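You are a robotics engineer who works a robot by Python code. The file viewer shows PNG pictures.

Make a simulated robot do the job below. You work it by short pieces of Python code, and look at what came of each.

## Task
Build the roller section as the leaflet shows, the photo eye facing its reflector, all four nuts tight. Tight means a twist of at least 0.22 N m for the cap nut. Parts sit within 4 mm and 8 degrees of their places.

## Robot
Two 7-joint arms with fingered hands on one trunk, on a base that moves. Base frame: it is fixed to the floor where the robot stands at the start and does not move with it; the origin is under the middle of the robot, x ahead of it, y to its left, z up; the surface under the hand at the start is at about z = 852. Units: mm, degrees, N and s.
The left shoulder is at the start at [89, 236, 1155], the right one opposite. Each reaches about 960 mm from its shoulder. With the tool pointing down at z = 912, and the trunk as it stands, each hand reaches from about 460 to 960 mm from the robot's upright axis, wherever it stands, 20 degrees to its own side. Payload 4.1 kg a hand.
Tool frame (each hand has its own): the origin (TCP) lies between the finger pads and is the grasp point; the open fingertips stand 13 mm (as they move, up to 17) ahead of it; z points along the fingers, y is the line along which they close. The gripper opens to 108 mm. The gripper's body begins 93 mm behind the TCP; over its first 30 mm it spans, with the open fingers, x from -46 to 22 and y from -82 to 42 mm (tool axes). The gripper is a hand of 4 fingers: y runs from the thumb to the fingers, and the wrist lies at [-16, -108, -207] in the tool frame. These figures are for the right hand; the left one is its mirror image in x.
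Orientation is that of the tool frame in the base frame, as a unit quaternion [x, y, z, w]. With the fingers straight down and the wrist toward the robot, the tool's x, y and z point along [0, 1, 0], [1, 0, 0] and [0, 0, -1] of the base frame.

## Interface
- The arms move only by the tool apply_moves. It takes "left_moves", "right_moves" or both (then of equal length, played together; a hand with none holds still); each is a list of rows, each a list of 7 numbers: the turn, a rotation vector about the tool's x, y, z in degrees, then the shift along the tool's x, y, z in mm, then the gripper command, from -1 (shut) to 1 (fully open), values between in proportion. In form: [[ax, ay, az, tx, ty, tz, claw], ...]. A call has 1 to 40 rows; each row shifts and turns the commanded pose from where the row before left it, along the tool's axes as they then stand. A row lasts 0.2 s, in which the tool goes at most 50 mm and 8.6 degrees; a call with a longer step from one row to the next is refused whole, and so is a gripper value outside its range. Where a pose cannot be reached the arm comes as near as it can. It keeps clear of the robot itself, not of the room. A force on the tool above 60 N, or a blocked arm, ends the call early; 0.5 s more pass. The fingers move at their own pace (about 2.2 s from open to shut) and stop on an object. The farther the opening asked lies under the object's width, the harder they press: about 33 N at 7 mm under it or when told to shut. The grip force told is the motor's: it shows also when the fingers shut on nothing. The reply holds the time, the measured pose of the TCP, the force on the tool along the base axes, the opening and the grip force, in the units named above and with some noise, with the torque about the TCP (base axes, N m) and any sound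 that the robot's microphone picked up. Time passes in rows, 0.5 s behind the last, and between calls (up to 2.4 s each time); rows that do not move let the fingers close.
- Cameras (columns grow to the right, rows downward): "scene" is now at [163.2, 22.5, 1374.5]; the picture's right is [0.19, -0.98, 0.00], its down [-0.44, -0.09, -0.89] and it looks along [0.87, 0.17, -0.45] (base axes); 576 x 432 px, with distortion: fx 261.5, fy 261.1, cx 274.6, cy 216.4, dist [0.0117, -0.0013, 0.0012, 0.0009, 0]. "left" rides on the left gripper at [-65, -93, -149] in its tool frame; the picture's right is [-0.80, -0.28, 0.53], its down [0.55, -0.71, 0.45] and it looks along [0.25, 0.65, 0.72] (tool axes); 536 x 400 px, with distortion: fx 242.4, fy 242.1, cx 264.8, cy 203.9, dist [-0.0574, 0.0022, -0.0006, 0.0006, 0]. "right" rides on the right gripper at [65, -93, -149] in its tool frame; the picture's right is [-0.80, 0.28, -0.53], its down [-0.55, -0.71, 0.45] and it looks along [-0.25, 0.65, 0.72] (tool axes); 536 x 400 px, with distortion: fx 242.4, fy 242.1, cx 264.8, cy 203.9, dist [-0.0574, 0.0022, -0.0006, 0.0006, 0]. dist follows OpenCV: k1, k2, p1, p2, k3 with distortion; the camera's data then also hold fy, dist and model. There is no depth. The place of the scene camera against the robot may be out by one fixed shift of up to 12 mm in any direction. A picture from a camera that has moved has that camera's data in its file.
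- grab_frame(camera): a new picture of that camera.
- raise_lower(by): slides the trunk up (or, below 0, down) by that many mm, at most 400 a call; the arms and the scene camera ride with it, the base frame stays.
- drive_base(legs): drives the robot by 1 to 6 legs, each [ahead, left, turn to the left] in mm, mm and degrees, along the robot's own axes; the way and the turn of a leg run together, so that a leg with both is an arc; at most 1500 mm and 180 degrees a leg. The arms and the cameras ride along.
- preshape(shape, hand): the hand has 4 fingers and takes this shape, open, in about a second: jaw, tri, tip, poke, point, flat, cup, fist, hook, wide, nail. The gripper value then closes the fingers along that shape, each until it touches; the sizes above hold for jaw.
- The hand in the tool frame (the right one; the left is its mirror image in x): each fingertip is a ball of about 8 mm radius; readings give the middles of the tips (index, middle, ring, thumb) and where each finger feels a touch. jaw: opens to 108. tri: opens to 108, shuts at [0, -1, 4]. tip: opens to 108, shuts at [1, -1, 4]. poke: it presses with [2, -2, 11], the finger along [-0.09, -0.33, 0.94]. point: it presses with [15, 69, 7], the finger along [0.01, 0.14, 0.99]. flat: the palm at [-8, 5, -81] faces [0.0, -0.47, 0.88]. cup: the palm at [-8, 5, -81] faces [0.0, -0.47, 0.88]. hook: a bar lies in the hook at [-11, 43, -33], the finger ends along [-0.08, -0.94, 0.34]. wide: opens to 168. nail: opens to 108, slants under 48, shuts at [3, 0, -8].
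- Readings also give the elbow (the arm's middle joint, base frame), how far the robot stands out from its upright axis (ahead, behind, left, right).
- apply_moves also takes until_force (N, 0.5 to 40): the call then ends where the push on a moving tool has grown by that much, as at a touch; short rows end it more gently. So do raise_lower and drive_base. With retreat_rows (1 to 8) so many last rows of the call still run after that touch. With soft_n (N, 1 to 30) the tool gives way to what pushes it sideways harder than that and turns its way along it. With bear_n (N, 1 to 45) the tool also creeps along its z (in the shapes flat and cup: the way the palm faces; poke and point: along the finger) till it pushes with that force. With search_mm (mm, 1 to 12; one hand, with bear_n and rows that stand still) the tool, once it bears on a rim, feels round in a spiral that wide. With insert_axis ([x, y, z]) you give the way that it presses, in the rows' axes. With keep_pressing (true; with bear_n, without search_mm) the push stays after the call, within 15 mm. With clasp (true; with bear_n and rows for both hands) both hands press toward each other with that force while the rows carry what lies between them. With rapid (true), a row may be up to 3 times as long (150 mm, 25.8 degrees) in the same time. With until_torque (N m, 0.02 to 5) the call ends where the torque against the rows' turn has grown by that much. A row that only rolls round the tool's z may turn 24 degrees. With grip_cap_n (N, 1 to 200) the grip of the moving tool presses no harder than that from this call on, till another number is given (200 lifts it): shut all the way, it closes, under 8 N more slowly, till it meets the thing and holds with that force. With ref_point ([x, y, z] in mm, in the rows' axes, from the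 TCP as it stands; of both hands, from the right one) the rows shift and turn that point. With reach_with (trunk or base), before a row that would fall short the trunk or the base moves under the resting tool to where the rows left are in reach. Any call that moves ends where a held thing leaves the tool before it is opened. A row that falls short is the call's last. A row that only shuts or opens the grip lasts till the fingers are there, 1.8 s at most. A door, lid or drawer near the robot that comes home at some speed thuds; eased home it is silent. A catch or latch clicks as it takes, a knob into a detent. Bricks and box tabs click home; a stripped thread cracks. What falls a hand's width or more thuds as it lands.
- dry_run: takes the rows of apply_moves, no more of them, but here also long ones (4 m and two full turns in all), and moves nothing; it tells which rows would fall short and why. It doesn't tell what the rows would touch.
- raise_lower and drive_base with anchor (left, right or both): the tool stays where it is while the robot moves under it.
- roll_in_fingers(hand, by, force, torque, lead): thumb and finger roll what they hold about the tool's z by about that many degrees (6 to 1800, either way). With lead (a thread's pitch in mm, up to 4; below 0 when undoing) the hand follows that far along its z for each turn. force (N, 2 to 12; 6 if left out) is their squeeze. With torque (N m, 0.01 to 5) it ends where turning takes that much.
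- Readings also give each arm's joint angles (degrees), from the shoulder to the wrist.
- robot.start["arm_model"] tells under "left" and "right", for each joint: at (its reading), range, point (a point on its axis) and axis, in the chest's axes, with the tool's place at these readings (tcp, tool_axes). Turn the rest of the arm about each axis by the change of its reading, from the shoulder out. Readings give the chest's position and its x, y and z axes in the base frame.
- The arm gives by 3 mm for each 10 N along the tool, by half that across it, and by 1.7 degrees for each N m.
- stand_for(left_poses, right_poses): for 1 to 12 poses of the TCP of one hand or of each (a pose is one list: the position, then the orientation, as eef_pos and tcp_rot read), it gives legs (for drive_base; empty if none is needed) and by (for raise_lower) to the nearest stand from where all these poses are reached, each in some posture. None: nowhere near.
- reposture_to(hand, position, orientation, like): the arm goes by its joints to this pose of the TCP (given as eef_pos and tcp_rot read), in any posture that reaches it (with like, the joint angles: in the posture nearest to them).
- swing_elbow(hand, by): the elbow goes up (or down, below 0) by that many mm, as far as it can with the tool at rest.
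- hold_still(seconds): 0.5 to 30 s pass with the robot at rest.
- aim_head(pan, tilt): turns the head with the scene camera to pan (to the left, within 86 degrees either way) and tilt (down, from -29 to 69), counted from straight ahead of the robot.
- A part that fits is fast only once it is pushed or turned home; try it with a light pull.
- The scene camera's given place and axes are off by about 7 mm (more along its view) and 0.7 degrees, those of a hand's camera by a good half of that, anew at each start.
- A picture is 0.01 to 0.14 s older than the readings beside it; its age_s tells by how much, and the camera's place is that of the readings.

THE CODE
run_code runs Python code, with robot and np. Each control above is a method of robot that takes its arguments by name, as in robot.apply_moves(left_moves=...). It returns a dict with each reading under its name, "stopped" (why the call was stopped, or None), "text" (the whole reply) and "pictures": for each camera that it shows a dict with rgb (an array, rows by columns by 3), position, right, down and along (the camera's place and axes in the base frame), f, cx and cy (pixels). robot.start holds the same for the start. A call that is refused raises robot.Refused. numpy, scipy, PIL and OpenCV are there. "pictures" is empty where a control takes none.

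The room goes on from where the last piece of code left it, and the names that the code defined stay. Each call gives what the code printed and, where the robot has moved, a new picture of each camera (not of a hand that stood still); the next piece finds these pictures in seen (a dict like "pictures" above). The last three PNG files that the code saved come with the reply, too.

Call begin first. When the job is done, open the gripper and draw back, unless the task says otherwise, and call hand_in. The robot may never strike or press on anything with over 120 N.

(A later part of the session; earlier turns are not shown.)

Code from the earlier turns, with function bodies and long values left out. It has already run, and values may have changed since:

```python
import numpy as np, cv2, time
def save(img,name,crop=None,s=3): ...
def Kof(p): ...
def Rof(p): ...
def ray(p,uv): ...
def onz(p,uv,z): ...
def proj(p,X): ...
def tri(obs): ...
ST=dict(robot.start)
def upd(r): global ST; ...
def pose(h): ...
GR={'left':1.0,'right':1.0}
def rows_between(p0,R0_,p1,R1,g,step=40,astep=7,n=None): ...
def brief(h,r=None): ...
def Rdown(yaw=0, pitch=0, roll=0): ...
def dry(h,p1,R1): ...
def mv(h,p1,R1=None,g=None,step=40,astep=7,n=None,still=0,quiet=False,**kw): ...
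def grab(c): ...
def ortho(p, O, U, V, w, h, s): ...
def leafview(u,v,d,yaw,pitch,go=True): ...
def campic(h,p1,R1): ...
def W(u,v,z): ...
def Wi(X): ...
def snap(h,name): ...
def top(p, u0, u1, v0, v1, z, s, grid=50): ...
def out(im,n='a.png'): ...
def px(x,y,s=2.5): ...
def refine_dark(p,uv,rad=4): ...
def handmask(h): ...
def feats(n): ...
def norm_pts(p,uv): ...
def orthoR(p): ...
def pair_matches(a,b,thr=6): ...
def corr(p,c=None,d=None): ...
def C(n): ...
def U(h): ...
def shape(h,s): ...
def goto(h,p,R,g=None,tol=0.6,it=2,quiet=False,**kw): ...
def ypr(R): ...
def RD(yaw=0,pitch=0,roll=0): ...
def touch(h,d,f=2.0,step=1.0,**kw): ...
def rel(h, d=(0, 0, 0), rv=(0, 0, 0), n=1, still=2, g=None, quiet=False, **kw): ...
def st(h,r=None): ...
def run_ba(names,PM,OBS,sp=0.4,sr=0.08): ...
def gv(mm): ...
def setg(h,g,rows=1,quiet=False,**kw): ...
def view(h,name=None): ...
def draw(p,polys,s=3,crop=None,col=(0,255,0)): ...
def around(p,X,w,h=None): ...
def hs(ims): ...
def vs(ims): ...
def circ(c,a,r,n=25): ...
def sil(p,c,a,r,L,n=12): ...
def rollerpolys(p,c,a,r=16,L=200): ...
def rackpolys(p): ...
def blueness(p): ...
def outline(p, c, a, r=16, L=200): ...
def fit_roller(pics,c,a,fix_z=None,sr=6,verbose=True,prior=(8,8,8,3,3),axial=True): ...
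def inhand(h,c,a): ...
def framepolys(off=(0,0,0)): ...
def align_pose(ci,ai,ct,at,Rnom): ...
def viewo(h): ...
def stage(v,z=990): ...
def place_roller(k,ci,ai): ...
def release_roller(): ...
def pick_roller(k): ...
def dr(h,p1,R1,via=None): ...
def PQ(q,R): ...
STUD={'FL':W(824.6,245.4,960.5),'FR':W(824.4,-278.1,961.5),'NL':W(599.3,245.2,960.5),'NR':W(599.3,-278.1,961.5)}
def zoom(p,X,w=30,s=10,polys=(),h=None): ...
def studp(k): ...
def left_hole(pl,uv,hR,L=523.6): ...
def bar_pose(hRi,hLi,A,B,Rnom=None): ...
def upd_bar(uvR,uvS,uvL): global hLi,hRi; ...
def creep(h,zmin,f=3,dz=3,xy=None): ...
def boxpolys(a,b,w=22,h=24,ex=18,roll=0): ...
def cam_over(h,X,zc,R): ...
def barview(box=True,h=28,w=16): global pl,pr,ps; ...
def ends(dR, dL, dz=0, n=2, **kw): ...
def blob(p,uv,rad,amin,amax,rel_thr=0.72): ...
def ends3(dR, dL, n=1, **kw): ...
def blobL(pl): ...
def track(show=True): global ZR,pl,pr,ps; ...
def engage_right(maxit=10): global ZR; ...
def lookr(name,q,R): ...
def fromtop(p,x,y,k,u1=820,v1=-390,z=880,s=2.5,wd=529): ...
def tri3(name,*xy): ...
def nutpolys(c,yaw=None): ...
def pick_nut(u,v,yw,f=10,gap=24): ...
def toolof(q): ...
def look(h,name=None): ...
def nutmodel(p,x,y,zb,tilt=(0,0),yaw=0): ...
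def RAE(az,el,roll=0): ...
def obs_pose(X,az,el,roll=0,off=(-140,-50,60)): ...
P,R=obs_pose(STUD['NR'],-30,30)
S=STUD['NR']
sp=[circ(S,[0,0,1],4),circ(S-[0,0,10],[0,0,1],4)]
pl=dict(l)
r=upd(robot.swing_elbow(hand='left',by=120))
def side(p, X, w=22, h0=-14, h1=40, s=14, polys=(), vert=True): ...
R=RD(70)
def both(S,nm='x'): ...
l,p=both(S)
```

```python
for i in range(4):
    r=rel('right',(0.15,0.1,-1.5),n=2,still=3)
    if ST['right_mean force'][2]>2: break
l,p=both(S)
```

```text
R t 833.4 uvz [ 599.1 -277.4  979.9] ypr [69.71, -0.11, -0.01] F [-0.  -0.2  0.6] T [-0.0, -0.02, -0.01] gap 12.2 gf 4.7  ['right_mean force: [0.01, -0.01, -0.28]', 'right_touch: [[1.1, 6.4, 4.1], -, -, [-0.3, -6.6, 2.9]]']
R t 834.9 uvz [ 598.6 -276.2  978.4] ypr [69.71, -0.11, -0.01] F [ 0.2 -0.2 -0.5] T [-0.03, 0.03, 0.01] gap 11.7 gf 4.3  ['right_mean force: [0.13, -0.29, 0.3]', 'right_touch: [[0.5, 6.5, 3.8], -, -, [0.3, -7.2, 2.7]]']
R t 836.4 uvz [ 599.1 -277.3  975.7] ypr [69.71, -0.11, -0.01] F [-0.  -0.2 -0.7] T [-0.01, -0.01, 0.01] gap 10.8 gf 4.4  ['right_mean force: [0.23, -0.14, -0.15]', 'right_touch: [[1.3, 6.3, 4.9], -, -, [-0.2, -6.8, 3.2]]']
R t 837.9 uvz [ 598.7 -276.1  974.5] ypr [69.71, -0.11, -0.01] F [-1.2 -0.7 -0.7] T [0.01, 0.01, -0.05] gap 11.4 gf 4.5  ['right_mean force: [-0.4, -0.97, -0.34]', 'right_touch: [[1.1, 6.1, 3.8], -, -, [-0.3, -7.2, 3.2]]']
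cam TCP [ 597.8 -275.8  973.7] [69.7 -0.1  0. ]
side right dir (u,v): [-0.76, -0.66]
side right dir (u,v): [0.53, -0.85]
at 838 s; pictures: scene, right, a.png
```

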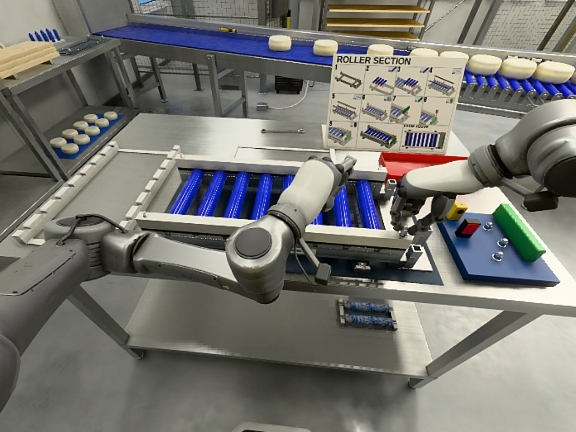

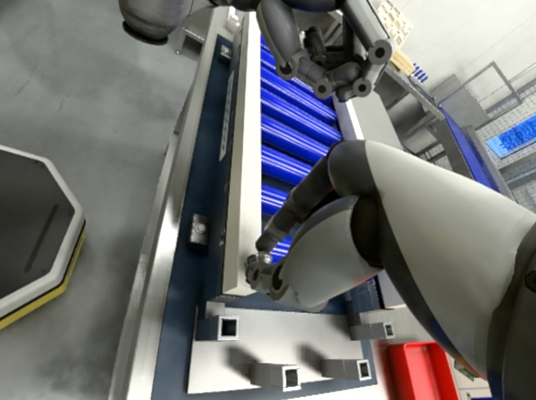

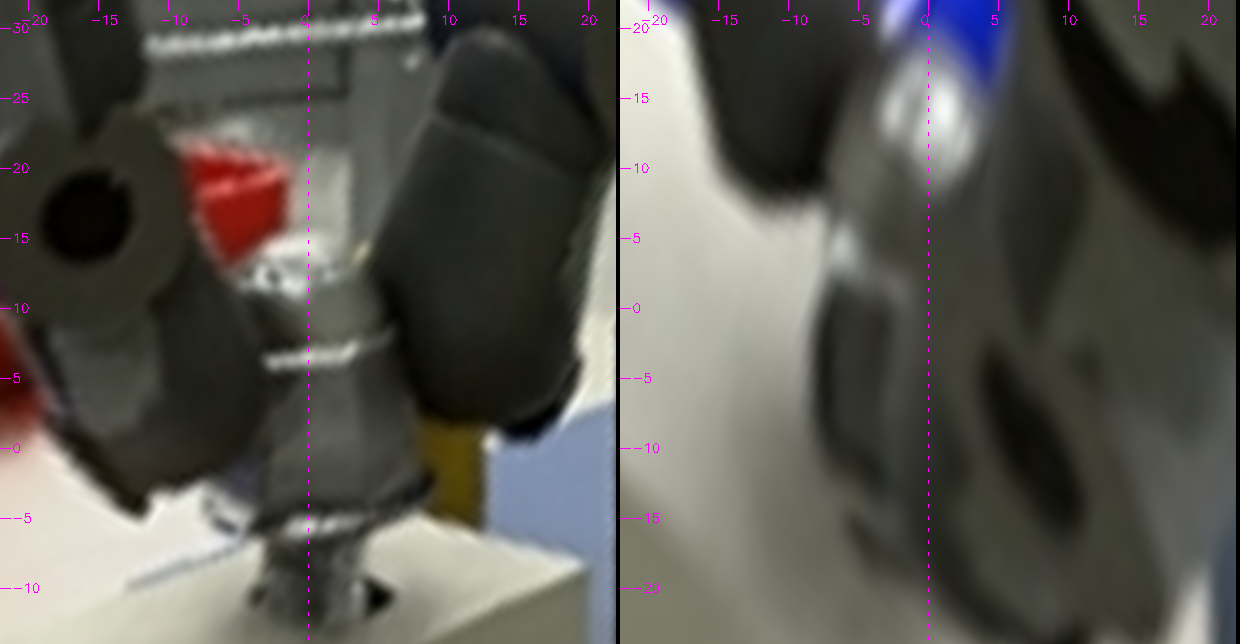

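```python
for i in range(4):
    F=Wi(ST['right_mean force'])
    r=rel('right',(np.clip(F[0]*0.5,-.6,.6),np.clip(F[1]*0.7,-.8,.8),-1.0),n=2,still=3)
    if ST['right_mean force'][2]>1.5: break
l,p=both(S)
```

```text
R t 839.4 uvz [ 598.9 -275.9  973.8] ypr [69.71, -0.11, -0.01] F [-0.6 -0.3  0.5] T [-0.05, -0.0, 0.02] gap 9.7 gf 4.4  ['right_mean force: [-0.53, -0.61, 0.03]', 'right_touch: [[1.5, 6.6, 4.1], -, -, [0.0, -6.8, 3.2]]']
R t 840.9 uvz [ 599.1 -275.4  973.1] ypr [69.71, -0.11, -0.01] F [ 0.1 -0.4  1.2] T [0.05, -0.02, -0.05] gap 11.3 gf 4.6  ['right_mean force: [-0.19, -0.36, 1.13]', 'right_touch: [[0.4, 6.0, 4.5], -, -, [-0.3, -6.7, 3.0]]']
R t 842.4 uvz [ 599.4 -277.2  971.3] ypr [69.71, -0.11, -0.01] F [ 0.3 -0.6  1. ] T [0.02, 0.01, -0.02] gap 10.4 gf 4.6  ['right_mean force: [-0.68, -0.71, 1.41]', 'right_touch: [[0.9, 6.4, 4.4], -, -, [-0.2, -7.0, 3.2]]']
R t 843.9 uvz [ 598.7 -276.2  972. ] ypr [69.71, -0.23, -0.02] F [0.9 1.1 1.9] T [0.02, -0.02, -0.02] gap 10.3 gf 9.7  ['right_mean force: [1.08, 1.05, 1.72]', 'right_touch: [[0.2, 6.9, 3.4], -, -, [-0.1, -6.0, 3.2]]']
cam TCP [ 597.1 -277.3  971.5] [69.6 -0.   0.1]
side right dir (u,v): [-0.76, -0.66]
side right dir (u,v): [0.53, -0.85]
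at 844 s; pictures: scene, a.png
```

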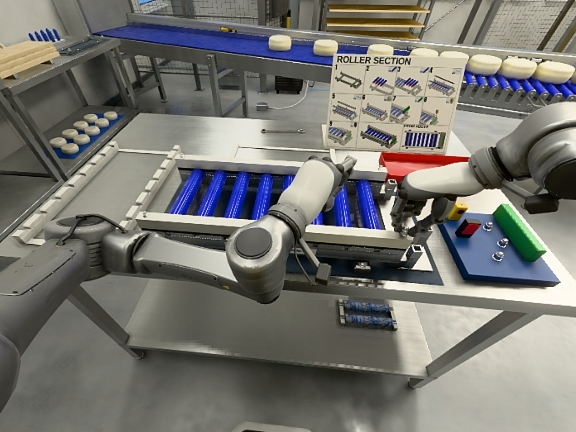

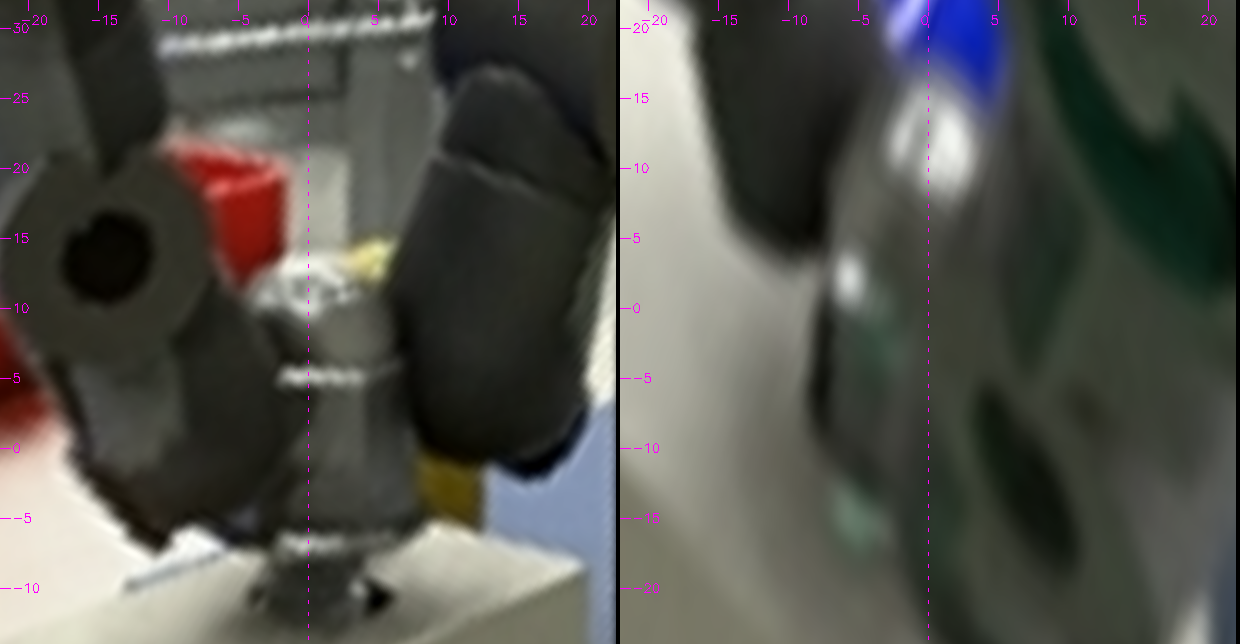

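```python
r=upd(robot.roll_in_fingers(hand='right',by=360,force=6,torque=0.3,lead=1.25))
print('\n'.join(l for l in r['text'].split('\n') if not l.startswith('left')))
l,p=both(S)
```

```text
time: 879.9
right_eef_pos: [635.2, -183.9, 970.6]
right_tcp_rot: [0.101, 0.995, -0.001, -0.003]
right_wrist_force: [1.1, -0.3, 0.0]
right_mean force: [-0.02, 0.04, 0.0]
right_ft_torque: [-0.01, 0.02, -0.01]
right_finger_gap: 21.5
right_grip_force: 0.0
right_shape: tip
right_fingertips: [[0.3, 16.6, 3.6], [-9.6, -4.4, -52.4], [-27.0, -7.8, -59.9], [0.3, -17.9, 3.3]]
right_joint angles: [70.6, 86.2, -67.1, 135.1, 100.1, -45.9, -6.7]
right_elbow: [440.9, -579.9, 1222.8]
trunk travel left (down, up): [-652.0, 288.0]
robot x, y, heading: [105.3, -46.2, 8.9]
stands out: [560.0, 289.0, 431.0, 654.0]
chest position: [109.1, -44.8, 1148.1]
chest axes: [[0.988, 0.1542, -0.0036], [-0.1542, 0.988, 0.0011], [0.0037, -0.0006, 1.0]]
head pan, tilt: [5.0, 44.9]
fingers rolled: 360.0
strokes: 4
cam TCP [ 598.6 -279.   970.1] [69.6 -0.3  0.3]
side right dir (u,v): [-0.76, -0.66]
side right dir (u,v): [0.55, -0.84]
at 880 s; pictures: scene, right, a.png
```

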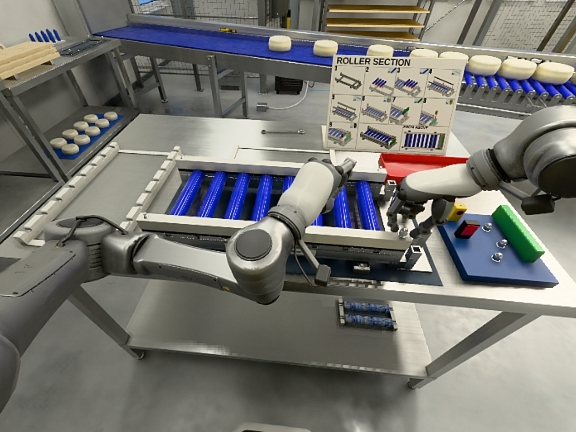

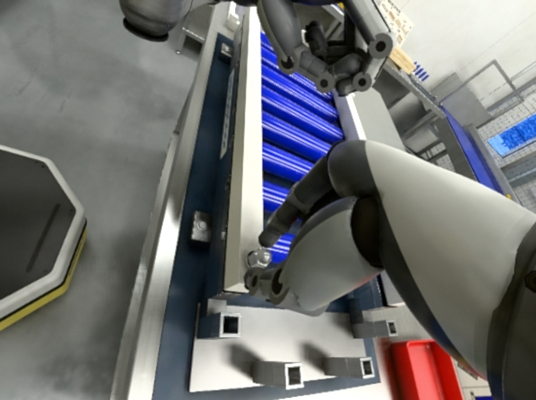

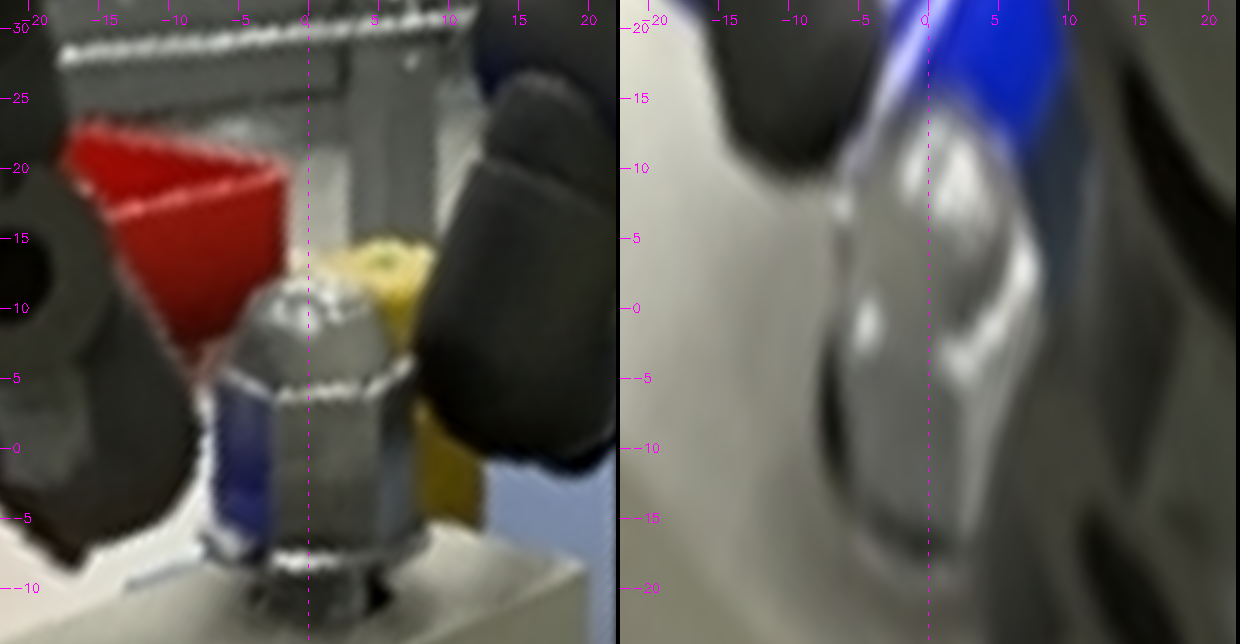

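```python
def roll(by,h='right',force=6,torque=0.3,lead=1.25):
    kw=dict(hand=h,by=by,force=force,torque=torque)
    if lead: kw['lead']=lead
    r=upd(robot.roll_in_fingers(**kw)); GR[h]=gv(ST[h+'_finger_gap']); st(h,r); return r
r=roll(1440)
l,p=both(S)
```

```text
R t 948.4 uvz [ 600.5 -278.9  969.2] ypr [59.52, -0.64, 0.93] F [ 0.2  0.8 -0.7] T [0.0, 0.0, 0.01] gap 18.6 gf 0.0  ['fingers rolled: 910.0', 'strokes: 7', 'right_mean force: [-0.39, 0.15, 0.29]']
cam TCP [ 599.5 -280.6  967.7] [59.5 -0.6  0.9]
side right dir (u,v): [-0.76, -0.66]
side right dir (u,v): [0.42, -0.91]
at 948 s; pictures: scene, right, a.png
```

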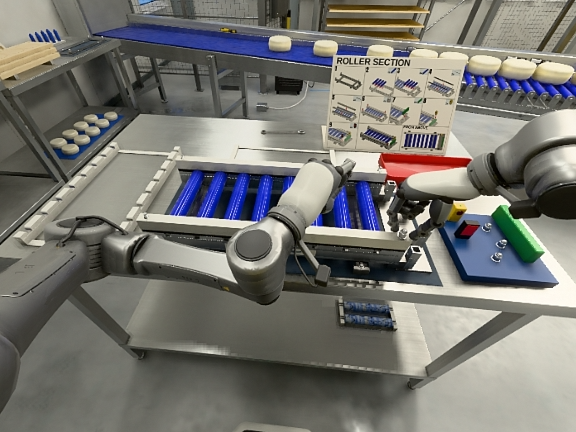

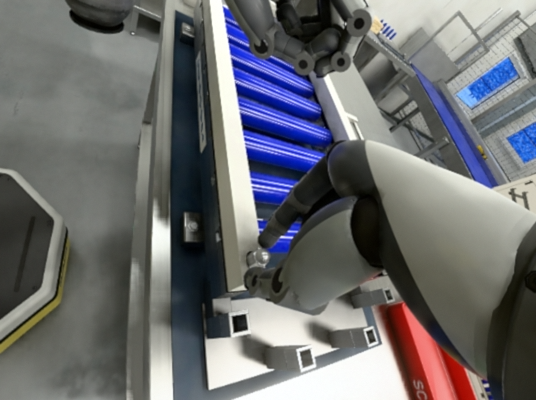

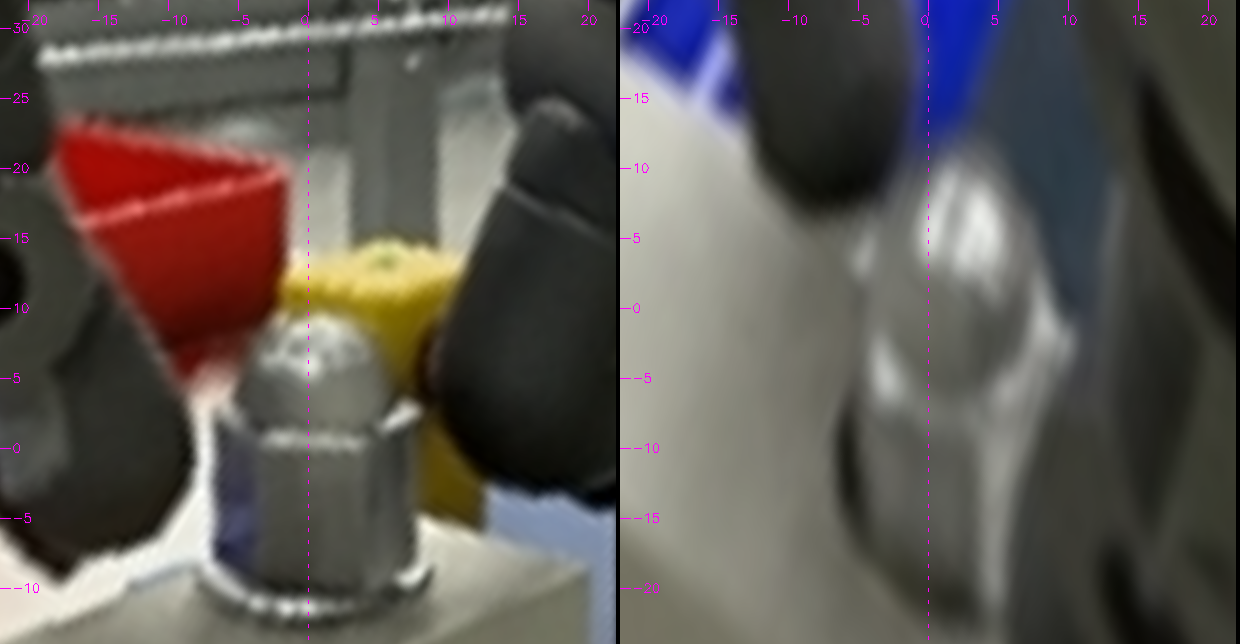

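```python
print(r['text']); print({k:v for k,v in r.items() if k not in('text','pictures') and not k.startswith('left')})
```

```text
time: 948.4
left_eef_pos: [659.2, -44.7, 1034.0]
left_tcp_rot: [0.715, 0.49, 0.281, 0.412]
left_wrist_force: [0.0, 0.3, -0.2]
left_mean force: [0.05, -0.18, 0.0]
left_ft_torque: [-0.02, -0.01, 0.0]
left_finger_gap: 0.1
left_grip_force: 0.0
left_shape: fist
left_fingertips: [[-8.2, 10.0, -17.8], [10.9, -7.5, -62.5], [27.3, -10.2, -67.6], [-8.4, 20.4, -33.8]]
left_joint angles: [53.7, 32.6, -77.2, 127.4, -37.6, -71.1, 87.5]
left_elbow: [441.1, 382.6, 970.9]
right_eef_pos: [635.8, -184.9, 969.2]
right_tcp_rot: [0.189, 0.982, -0.004, -0.009]
right_wrist_force: [0.1, 0.8, -0.7]
right_mean force: [-0.39, 0.15, 0.29]
right_ft_torque: [0.0, 0.0, 0.01]
right_finger_gap: 18.6
right_grip_force: 0.0
right_shape: tip
right_fingertips: [[0.7, 17.7, 3.5], [-9.4, -4.3, -52.0], [-27.0, -7.8, -59.9], [0.3, -17.9, 3.3]]
right_joint angles: [69.4, 87.2, -68.3, 138.3, 88.5, -44.7, 10.2]
right_elbow: [433.7, -584.0, 1224.5]
trunk travel left (down, up): [-656.0, 284.0]
robot x, y, heading: [105.3, -46.2, 8.9]
stands out: [564.0, 289.0, 431.0, 657.0]
chest position: [109.2, -45.5, 1149.7]
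chest axes: [[0.988, 0.1542, -0.0035], [-0.1542, 0.988, 0.0012], [0.0037, -0.0006, 1.0]]
head pan, tilt: [5.0, 44.9]
fingers rolled: 910.0
strokes: 7
{'stopped': None, 'time': 948.4, 'right_eef_pos': [635.8, -184.9, 969.2], 'right_tcp_rot': [0.189, 0.982, -0.004, -0.009], 'right_wrist_force': [0.1, 0.8, -0.7], 'right_mean force': [-0.39, 0.15, 0.29], 'right_ft_torque': [0.0, 0.0, 0.01], 'right_finger_gap': 18.6, 'right_grip_force': 0.0, 'right_shape': 'tip', 'right_fingertips': [[0.7, 17.7, 3.5], [-9.4, -4.3, -52.0], [-27.0, -7.8, -59.9], [0.3, -17.9, 3.3]], 'right_joint angles': [69.4, 87.2, -68.3, 138.3, 88.5, -44.7, 10.2], 'right_elbow': [433.7, -584.0, 1224.5], 'trunk travel left (down, up)': [-656.0, 284.0], 'robot x, y, heading': [105.3, -46.2, 8.9], 'stands out': [564.0, 289.0, 431.0, 657.0], 'chest position': [109.2, -45.5, 1149.7], 'chest axes': [[0.988, 0.1542, -0.0035], [-0.1542, 0.988, 0.0012], [0.0037, -0.0006, 1.0]], 'head pan, tilt': [5.0, 44.9], 'fingers rolled': 910.0, 'strokes': 7}
at 948 s; pictures: none, as the robot has not moved
```

```python
r=roll(180)
print(r['stopped']); print([l for l in r['text'].split('\n') if not l.startswith('left')][-6:])
l,p=both(S)
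```

```text
R t 965.7 uvz [ 600.1 -278.   969.5] ypr [59.74, -0.53, 0.95] F [ 0.3  0.1 -0.2] T [0.01, -0.01, 0.0] gap 16.1 gf 0.1  ['fingers rolled: 180.0', 'strokes: 2', 'right_mean force: [-0.78, 0.16, 0.44]']
None
['stands out: [563.0, 289.0, 431.0, 657.0]', 'chest position: [107.9, -46.0, 1152.3]', 'chest axes: [[0.988, 0.1542, -0.0035], [-0.1542, 0.988, 0.0012], [0.0037, -0.0006, 1.0]]', 'head pan, tilt: [5.0, 44.9]', 'fingers rolled: 180.0', 'strokes: 2']
cam TCP [ 598.5 -278.   967.8] [59.7 -0.6  1.1]
side right dir (u,v): [-0.76, -0.65]
side right dir (u,v): [0.4, -0.92]
at 966 s; pictures: scene, a.png
```

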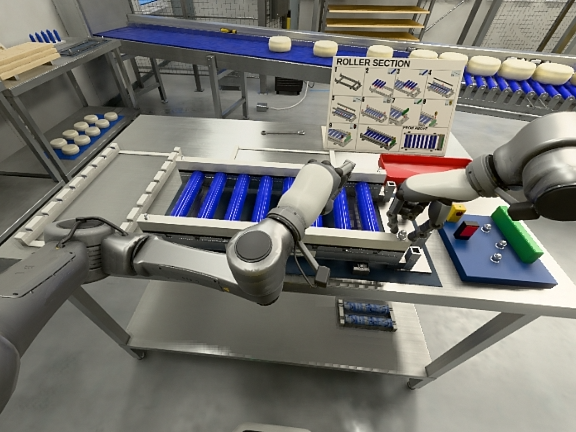

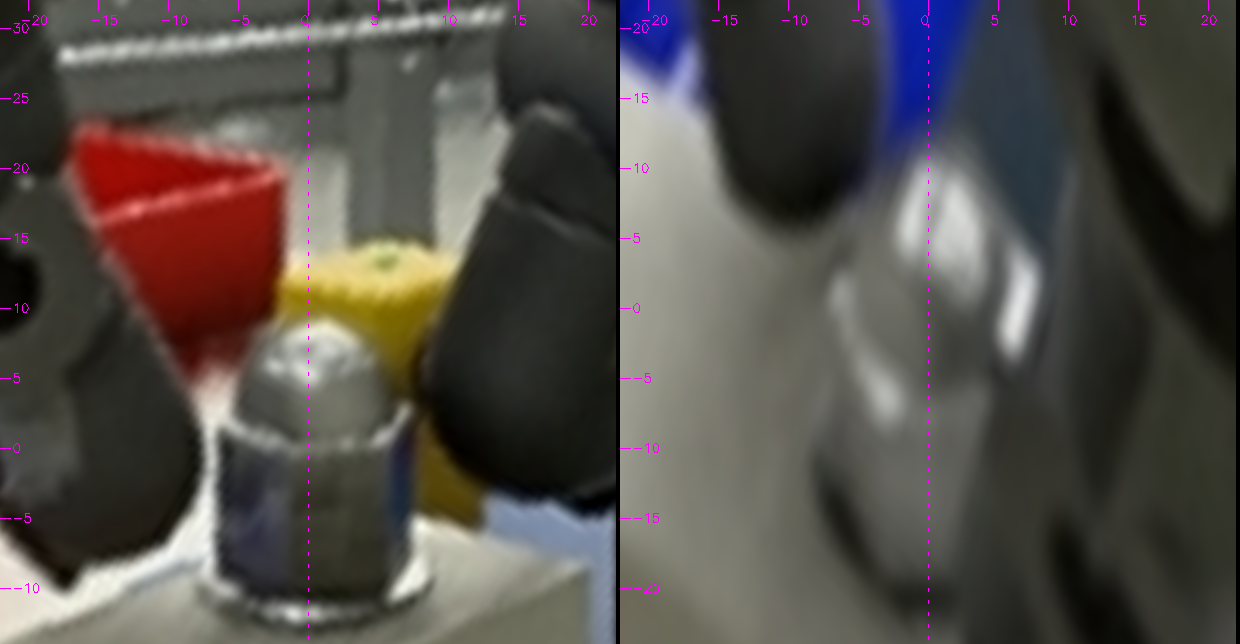

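```python
r=roll(540)
print(r['stopped']); print([l for l in r['text'].split('\n') if not l.startswith('left')][-4:])
l,p=both(S)
```

```text
R t 1000.0 uvz [ 598.7 -278.4  981.7] ypr [119.34, 1.22, 2.13] F [-0.9 -1.4  3.7] T [0.01, -0.03, 0.0] gap 0.0 gf 6.3 STOP the grip shut on nothing ['fingers rolled: 311.0', 'strokes: 3', 'stopped: the grip shut on nothing', 'right_mean force: [-0.22, -0.43, 1.89]']
the grip shut on nothing
['head pan, tilt: [5.0, 44.9]', 'fingers rolled: 311.0', 'strokes: 3', 'stopped: the grip shut on nothing']
cam TCP [ 597.1 -280.3  978.9] [119.3   1.2   2. ]
side right dir (u,v): [-0.76, -0.66]
side right dir (u,v): [1.0, -0.09]
at 1000 s; pictures: scene, right, a.png
```

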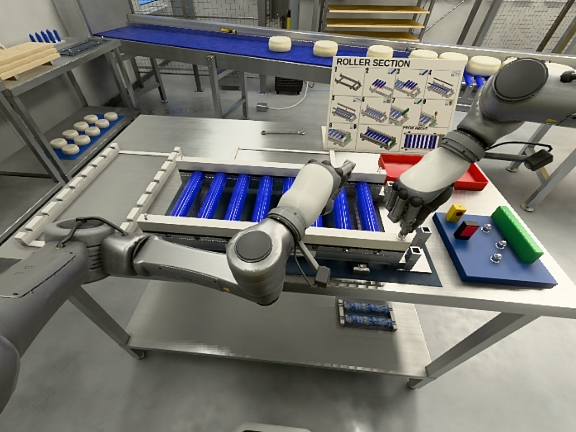

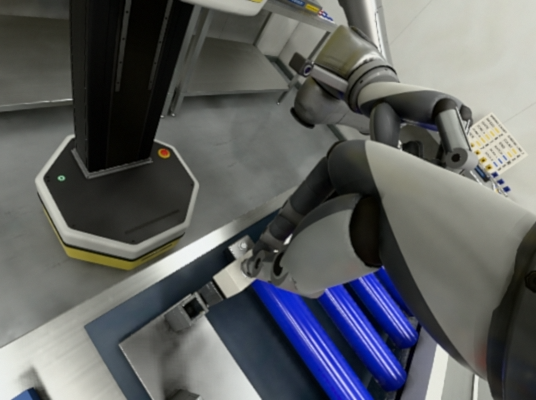

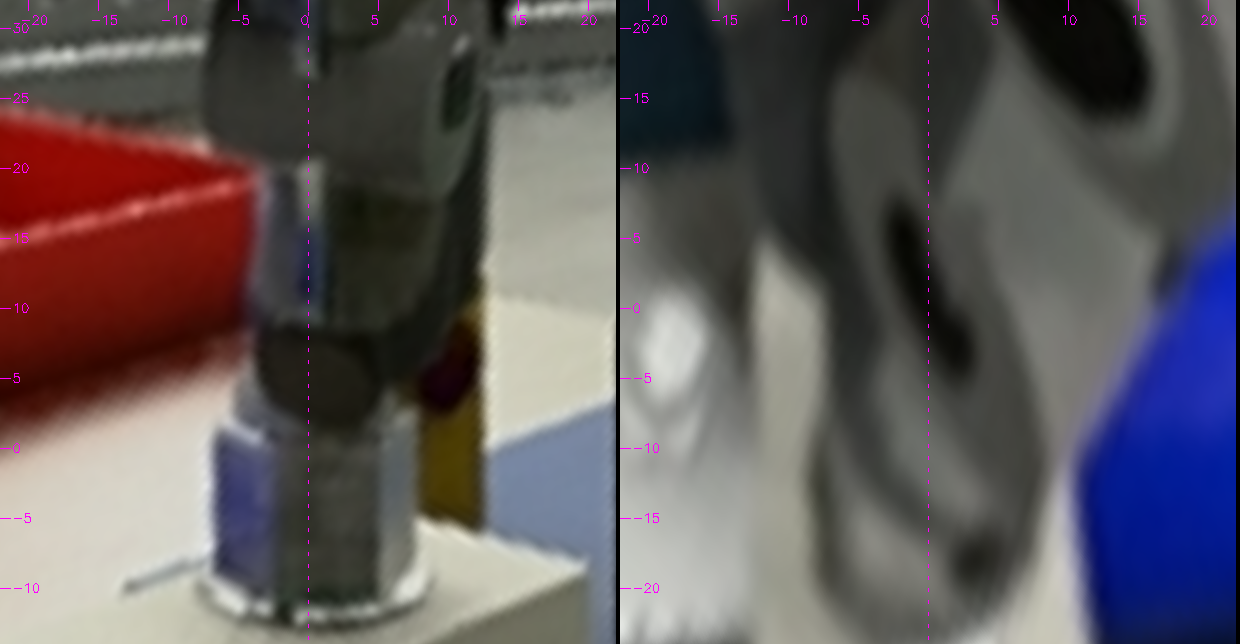

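```python
GR['right']=-1
rel('right',(0,0,8),n=2,still=0)
setg('right',gv(24),rows=2)
rel('left',(0,20,0),n=2,still=1)
mv('right',W(600,-278,992),RD(120),quiet=True)
for yw in (160,200,215): dr('right',W(600,-278,964),RD(yw),via=W(600,-278,992))
print(ST['right_joint angles'],ST["right joints allow a turn about the tool's z of"])
```

```text
R t 1001.2 uvz [ 598.1 -277.6  986.1] ypr [119.34, 1.22, 2.13] F [0.3 0.4 1. ] T [-0.04, -0.0, -0.02] gap 0.0 gf 8.6 STOP stopped in row 2 (right hand): the held thing left the tool; the commanded pose is now the measured one 
R t 1002.4 uvz [ 598.  -277.5  986. ] ypr [119.34, 1.22, 2.13] F [0.8 0.3 0.5] T [0.03, -0.02, 0.0] gap 23.0 gf 0.0  ['right_mean force: [0.12, -0.1, 0.09]']
[[0.1, 19.2, 3.3], [-9.8, -4.1, -50.9], [-26.7, -8.7, -59.9], [-0.8, -19.7, 2.8]]
L t 1003.5 uvz [ 644.3 -124.2 1034.9] ypr [-29.73, 59.83, -0.22] F [ 0.3 -0.1 -0.2] T [0.0, 0.0, -0.01] gap 0.1 gf 0.1  
right [ 600. -278.  964.] every row is in reach
right [ 600. -278.  964.] every row is in reach
right [ 600. -278.  964.] every row is in reach
[84.0, 75.8, -72.1, 115.3, 135.6, -72.4, -68.1] [80.0, -140.0]
at 1004 s; pictures: scene, right, left
```

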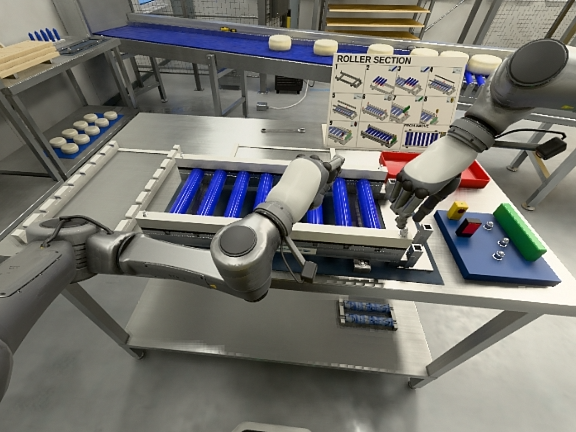

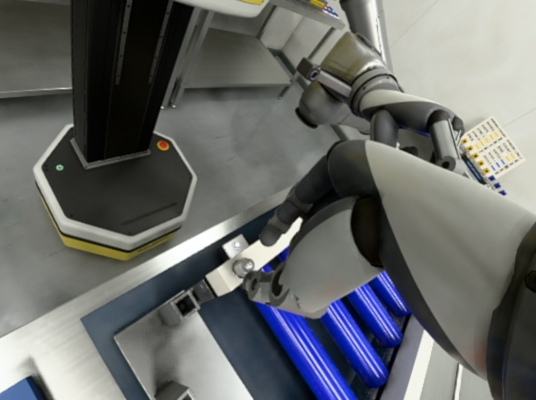

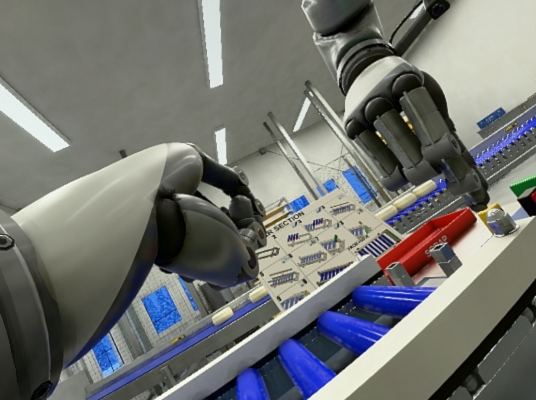

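```python
R=RD(198)
mv('right',W(600,-278,992),RD(160),astep=5,quiet=True)
goto('right',W(600,-278.2,990),R,astep=5)
r=mv('right',W(600,-278.2,966),R,step=3,until_force=3,still=2,quiet=True); st('right',r)
print(ST['right_joint angles'],ST["right joints allow a turn about the tool's z of"],Wi(ST['right_elbow']))
l,p=both(S)
```

```text
R t 1009.7 uvz [ 600.2 -278.3  991.1] ypr [-162.2, 0.3, -0.49] F [-0.2 -0.5  0.3] T [-0.01, 0.01, -0.02] gap 23.0 gf 0.0  
R t 1012.1 uvz [ 599.5 -277.7  962.9] ypr [-161.79, 0.08, 0.32] F [-0.  -0.1 -0.2] T [0.03, -0.01, -0.03] gap 23.0 gf 0.0  ['right_mean force: [-0.03, 0.45, -0.11]']
[92.8, 57.7, -83.3, 110.3, 129.8, -104.0, -126.5] [130.0, -60.0] [ 501.1 -501.5 1251.1]
cam TCP [ 601.5 -279.6  963.9] [-161.8   -0.1    0.2]
side right dir (u,v): [-0.79, -0.61]
side right dir (u,v): [0.32, 0.95]
at 1012 s; pictures: scene, right, a.png
```

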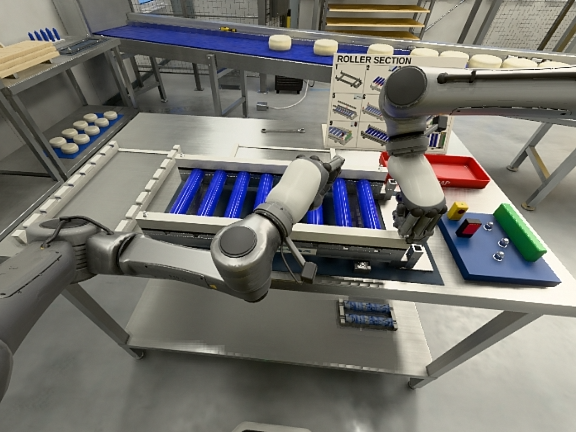

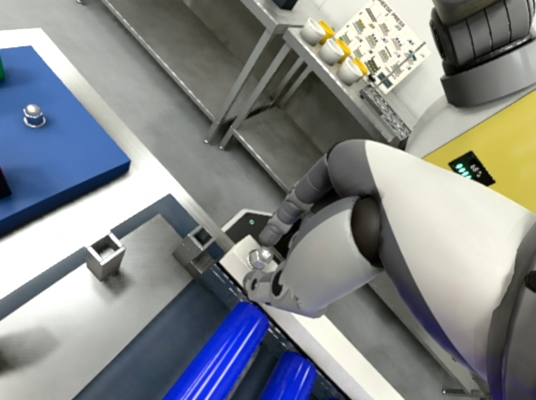

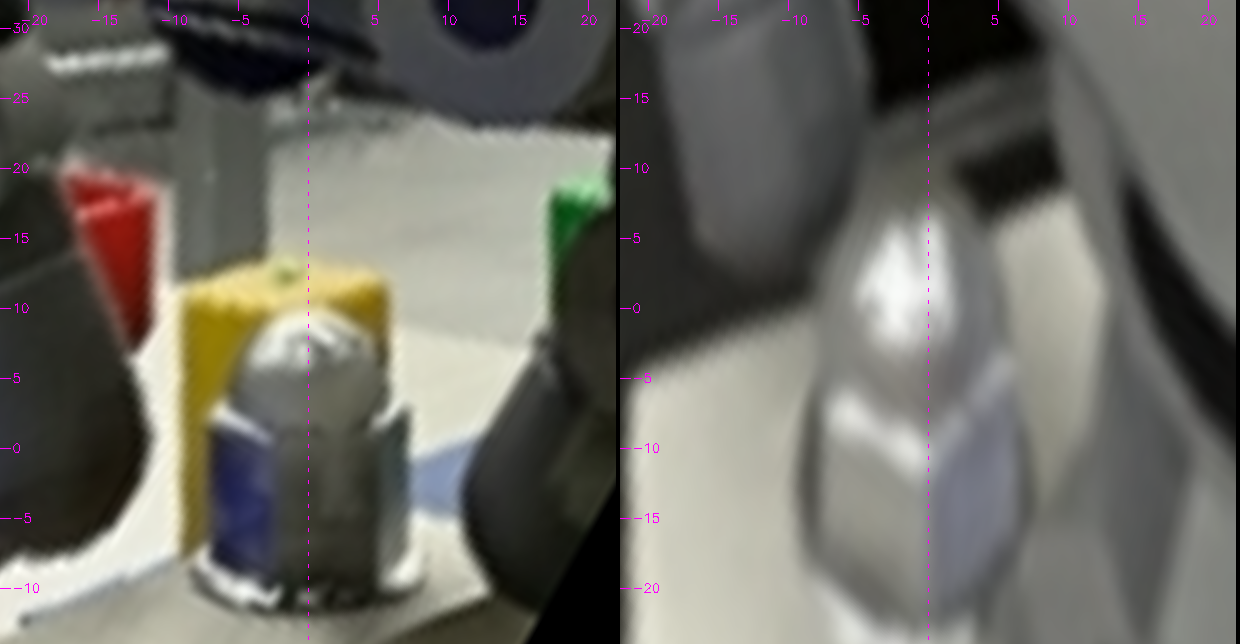

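```python
r=setg('right',-1,rows=5,grip_cap_n=8)
r=setg('right',-1,rows=6,grip_cap_n=30)
print(ST['right_ft_torque'],ST['right_mean force'])
l,p=both(S)
```

```text
R t 1015.2 uvz [ 599.7 -277.6  963.2] ypr [-161.79, 0.14, 0.22] F [-3.   2.2 -0.1] T [0.04, 0.08, -0.03] gap 8.6 gf 7.7  ['right_mean force: [-0.91, -0.04, 0.23]', 'right_touch: [[1.5, 9.9, 8.6], -, -, [-0.3, -5.3, 2.6]]']
[[0.8, 12.2, 5.1], [-9.1, -2.0, -64.4], [-26.6, -3.5, -71.1], [0.2, -11.7, 2.6]]
R t 1016.9 uvz [ 600.2 -276.3  964.6] ypr [-161.79, 0.35, 0.08] F [-0.5  2.3 -0.2] T [-0.05, 0.22, -0.03] gap 6.5 gf 29.4  ['right_mean force: [-1.41, 1.6, -0.05]', 'right_touch: [[3.0, 12.3, 9.6], -, -, [1.5, -6.0, 2.6]]']
[[0.8, 12.2, 5.1], [-9.1, -3.1, -62.9], [-26.3, -4.0, -69.6], [1.8, -11.3, 2.4]]
[-0.08, 0.21, -0.03] [-1.41, 1.6, -0.05]
cam TCP [ 601.  -277.8  963.2] [-161.8    0.2    0.2]
side right dir (u,v): [-0.79, -0.61]
side right dir (u,v): [0.3, 0.95]
at 1017 s; pictures: scene, right, a.png
```

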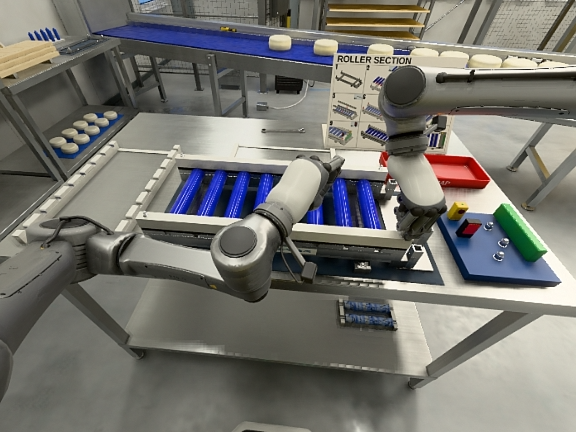

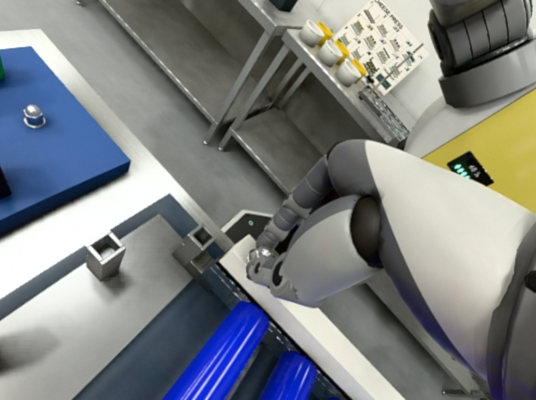

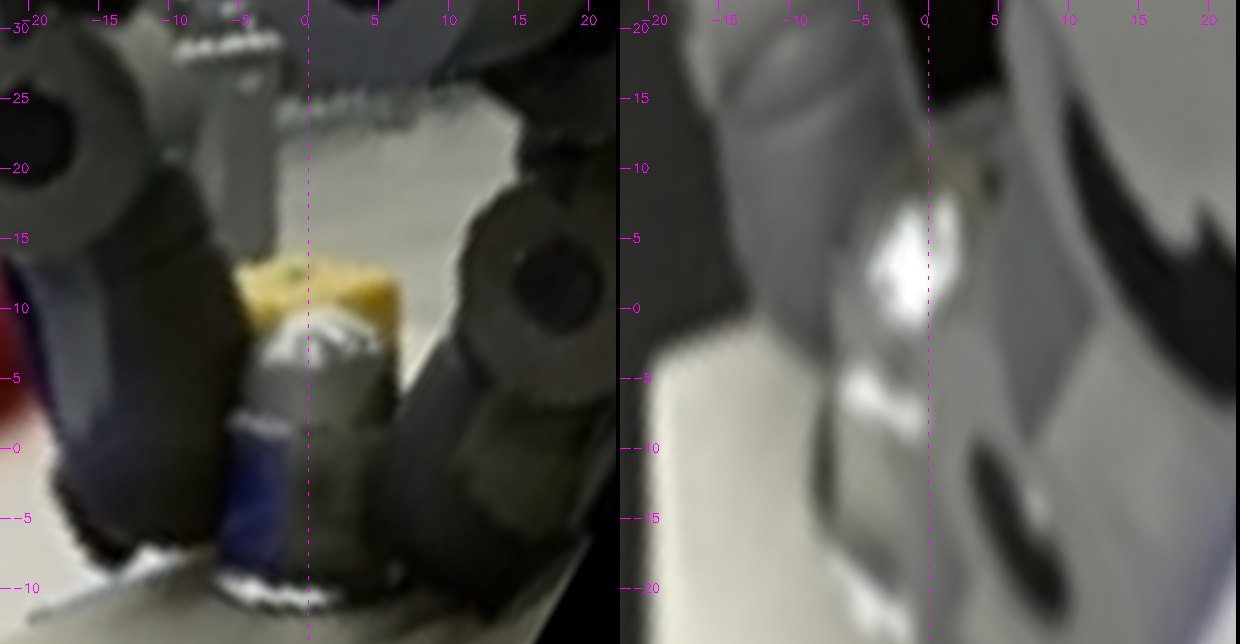

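```python
setg('right',gv(19),rows=2)
R=RD(198,6)
goto('right',W(600.3,-277.5,964.8),R,astep=2,it=1)
r=setg('right',-1,rows=5,grip_cap_n=8)
r=setg('right',-1,rows=6,grip_cap_n=30)
l,p=both(S)
```

```text
R t 1018.6 uvz [ 601.7 -277.4  963.1] ypr [-161.79, -0.06, 0.1] F [-0.1 -0.4 -0.4] T [0.0, -0.04, -0.03] gap 21.1 gf 0.1  ['right_mean force: [-0.28, 0.46, 0.08]']
[[0.2, 17.5, 4.0], [-9.4, -4.4, -51.9], [-26.6, -8.3, -59.9], [-0.7, -17.9, 3.5]]
R t 1020.5 uvz [ 601.5 -277.5  964.2] ypr [-162.11, 5.86, 0.12] F [-0.3  0.  -0.4] T [0.02, -0.02, 0.03] gap 21.1 gf 0.1  
R t 1022.4 uvz [ 600.9 -277.8  964. ] ypr [-162.11, 5.86, 0.12] F [-2.2  0.7  0.7] T [0.01, 0.02, 0.01] gap 7.0 gf 8.4  ['right_mean force: [-1.25, 0.16, 0.4]', 'right_touch: [[1.6, 6.7, 4.4], -, -, [-0.4, -6.9, 4.1]]']
[[1.6, 11.6, 5.2], [-9.1, -3.7, -61.5], [-26.7, -5.3, -69.0], [0.3, -12.8, 3.0]]
R t 1024.1 uvz [ 600.9 -278.4  964.1] ypr [-162.01, 6.02, 0.07] F [ 0.1 -0.8  0.2] T [-0.01, 0.07, 0.03] gap 5.2 gf 30.5  ['right_mean force: [-1.14, 0.48, 0.2]', 'right_touch: [[2.1, 9.5, 6.6], -, -, [1.1, -6.6, 2.8]]']
[[1.3, 11.3, 4.7], [-7.9, -2.9, -62.2], [-26.8, -3.8, -71.1], [0.4, -10.9, 1.9]]
cam TCP [ 601.2 -279.   963.8] [-162.1    6.     0.1]
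side right dir (u,v): [-0.79, -0.61]
side right dir (u,v): [0.25, 0.97]
at 1024 s; pictures: scene, right, a.png
```

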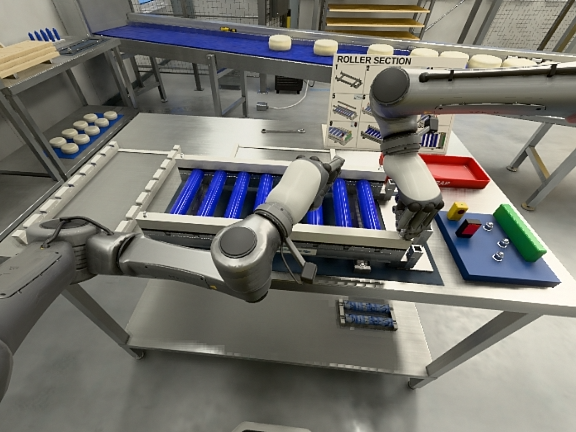

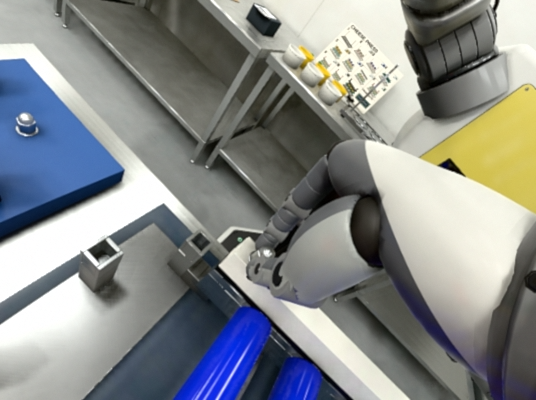

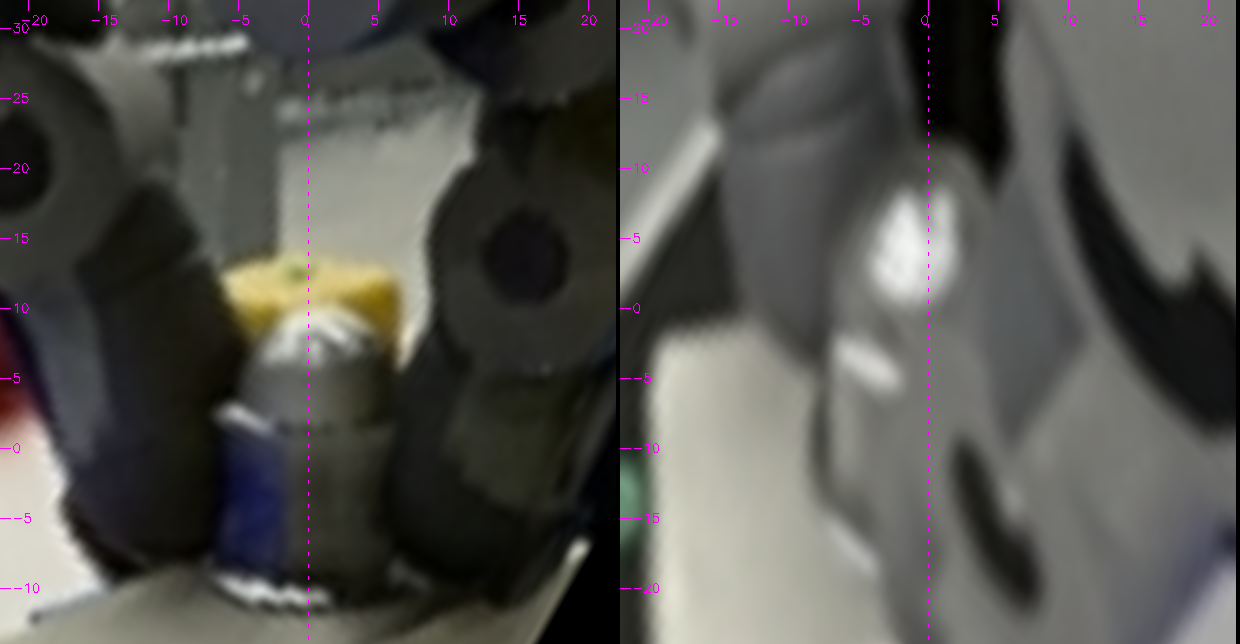

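```python
def twist(h='right',n=6,da=4,tmax=0.32,dz=0):
    for i in range(n):
        F=Wi(ST[h+'_mean force'])
        d=np.clip(F*np.array([0.1,0.1,0.0]),-0.4,0.4)+[0,0,dz]
        r=rel(h,d,(0,0,-da),n=2,still=3,quiet=True)
        Ts=[ST[h+'_ft_torque'][2]]
        print('yaw %.1f'%ypr(pose(h)[1])[0],U(h),'F',Wi(ST[h+'_mean force']),'T',np.round(Wi(ST[h+'_ft_torque']),2).tolist(),'gf',ST[h+'_grip_force'],ST[h+'_touch'],[ST[h+'_fingertips'][k] for k in(0,3)],r['stopped'] or '')
        if Ts[0]>=tmax or r['stopped']: break
twist(n=5,da=4,dz=0.15)
l,p=both(S)
```

```text
yaw -165.8 [ 601.  -278.1  964.1] F [-0.4  1.6  0.2] T [0.01, 0.04, 0.05] gf 29.9 [[2.3, 8.0, 6.3], None, None, [1.9, -5.9, 2.7]] [[1.9, 10.2, 4.7], [0.4, -10.9, 1.9]] 
yaw -170.0 [ 599.7 -277.9  965. ] F [-0.6 -0.2 -0.3] T [0.01, -0.02, 0.09] gf 30.4 [[1.2, 7.0, 5.1], None, None, [1.1, -6.5, 2.7]] [[1.9, 10.2, 4.7], [0.6, -11.1, 3.2]] 
yaw -173.7 [ 599.8 -277.8  965.1] F [-0.6 -1.4 -2.1] T [0.01, -0.02, 0.09] gf 29.9 [[1.7, 7.2, 3.9], None, None, [1.9, -5.7, 3.2]] [[1.9, 10.2, 4.7], [0.6, -11.1, 3.2]] 
yaw -177.8 [ 599.9 -277.9  964.7] F [-0.4 -1.4 -0.3] T [0.01, 0.01, 0.12] gf 30.5 [[2.6, 7.2, 4.4], None, None, [1.7, -5.6, 3.3]] [[2.8, 10.6, 4.6], [0.9, -10.1, 2.0]] 
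yaw -181.6 [ 599.6 -278.3  965. ] F [ 0.7  1.4 -2.6] T [0.02, -0.01, 0.03] gf 30.2 [[1.5, 7.5, 3.4], None, None, [0.8, -5.9, 3.8]] [[2.8, 10.6, 4.6], [0.9, -10.1, 2.0]] 
cam TCP [ 600.  -280.6  965. ] [-181.6    5.9   -0.3]
side right dir (u,v): [-0.79, -0.61]
side right dir (u,v): [0.57, 0.82]
at 1032 s; pictures: scene, right, a.png
```

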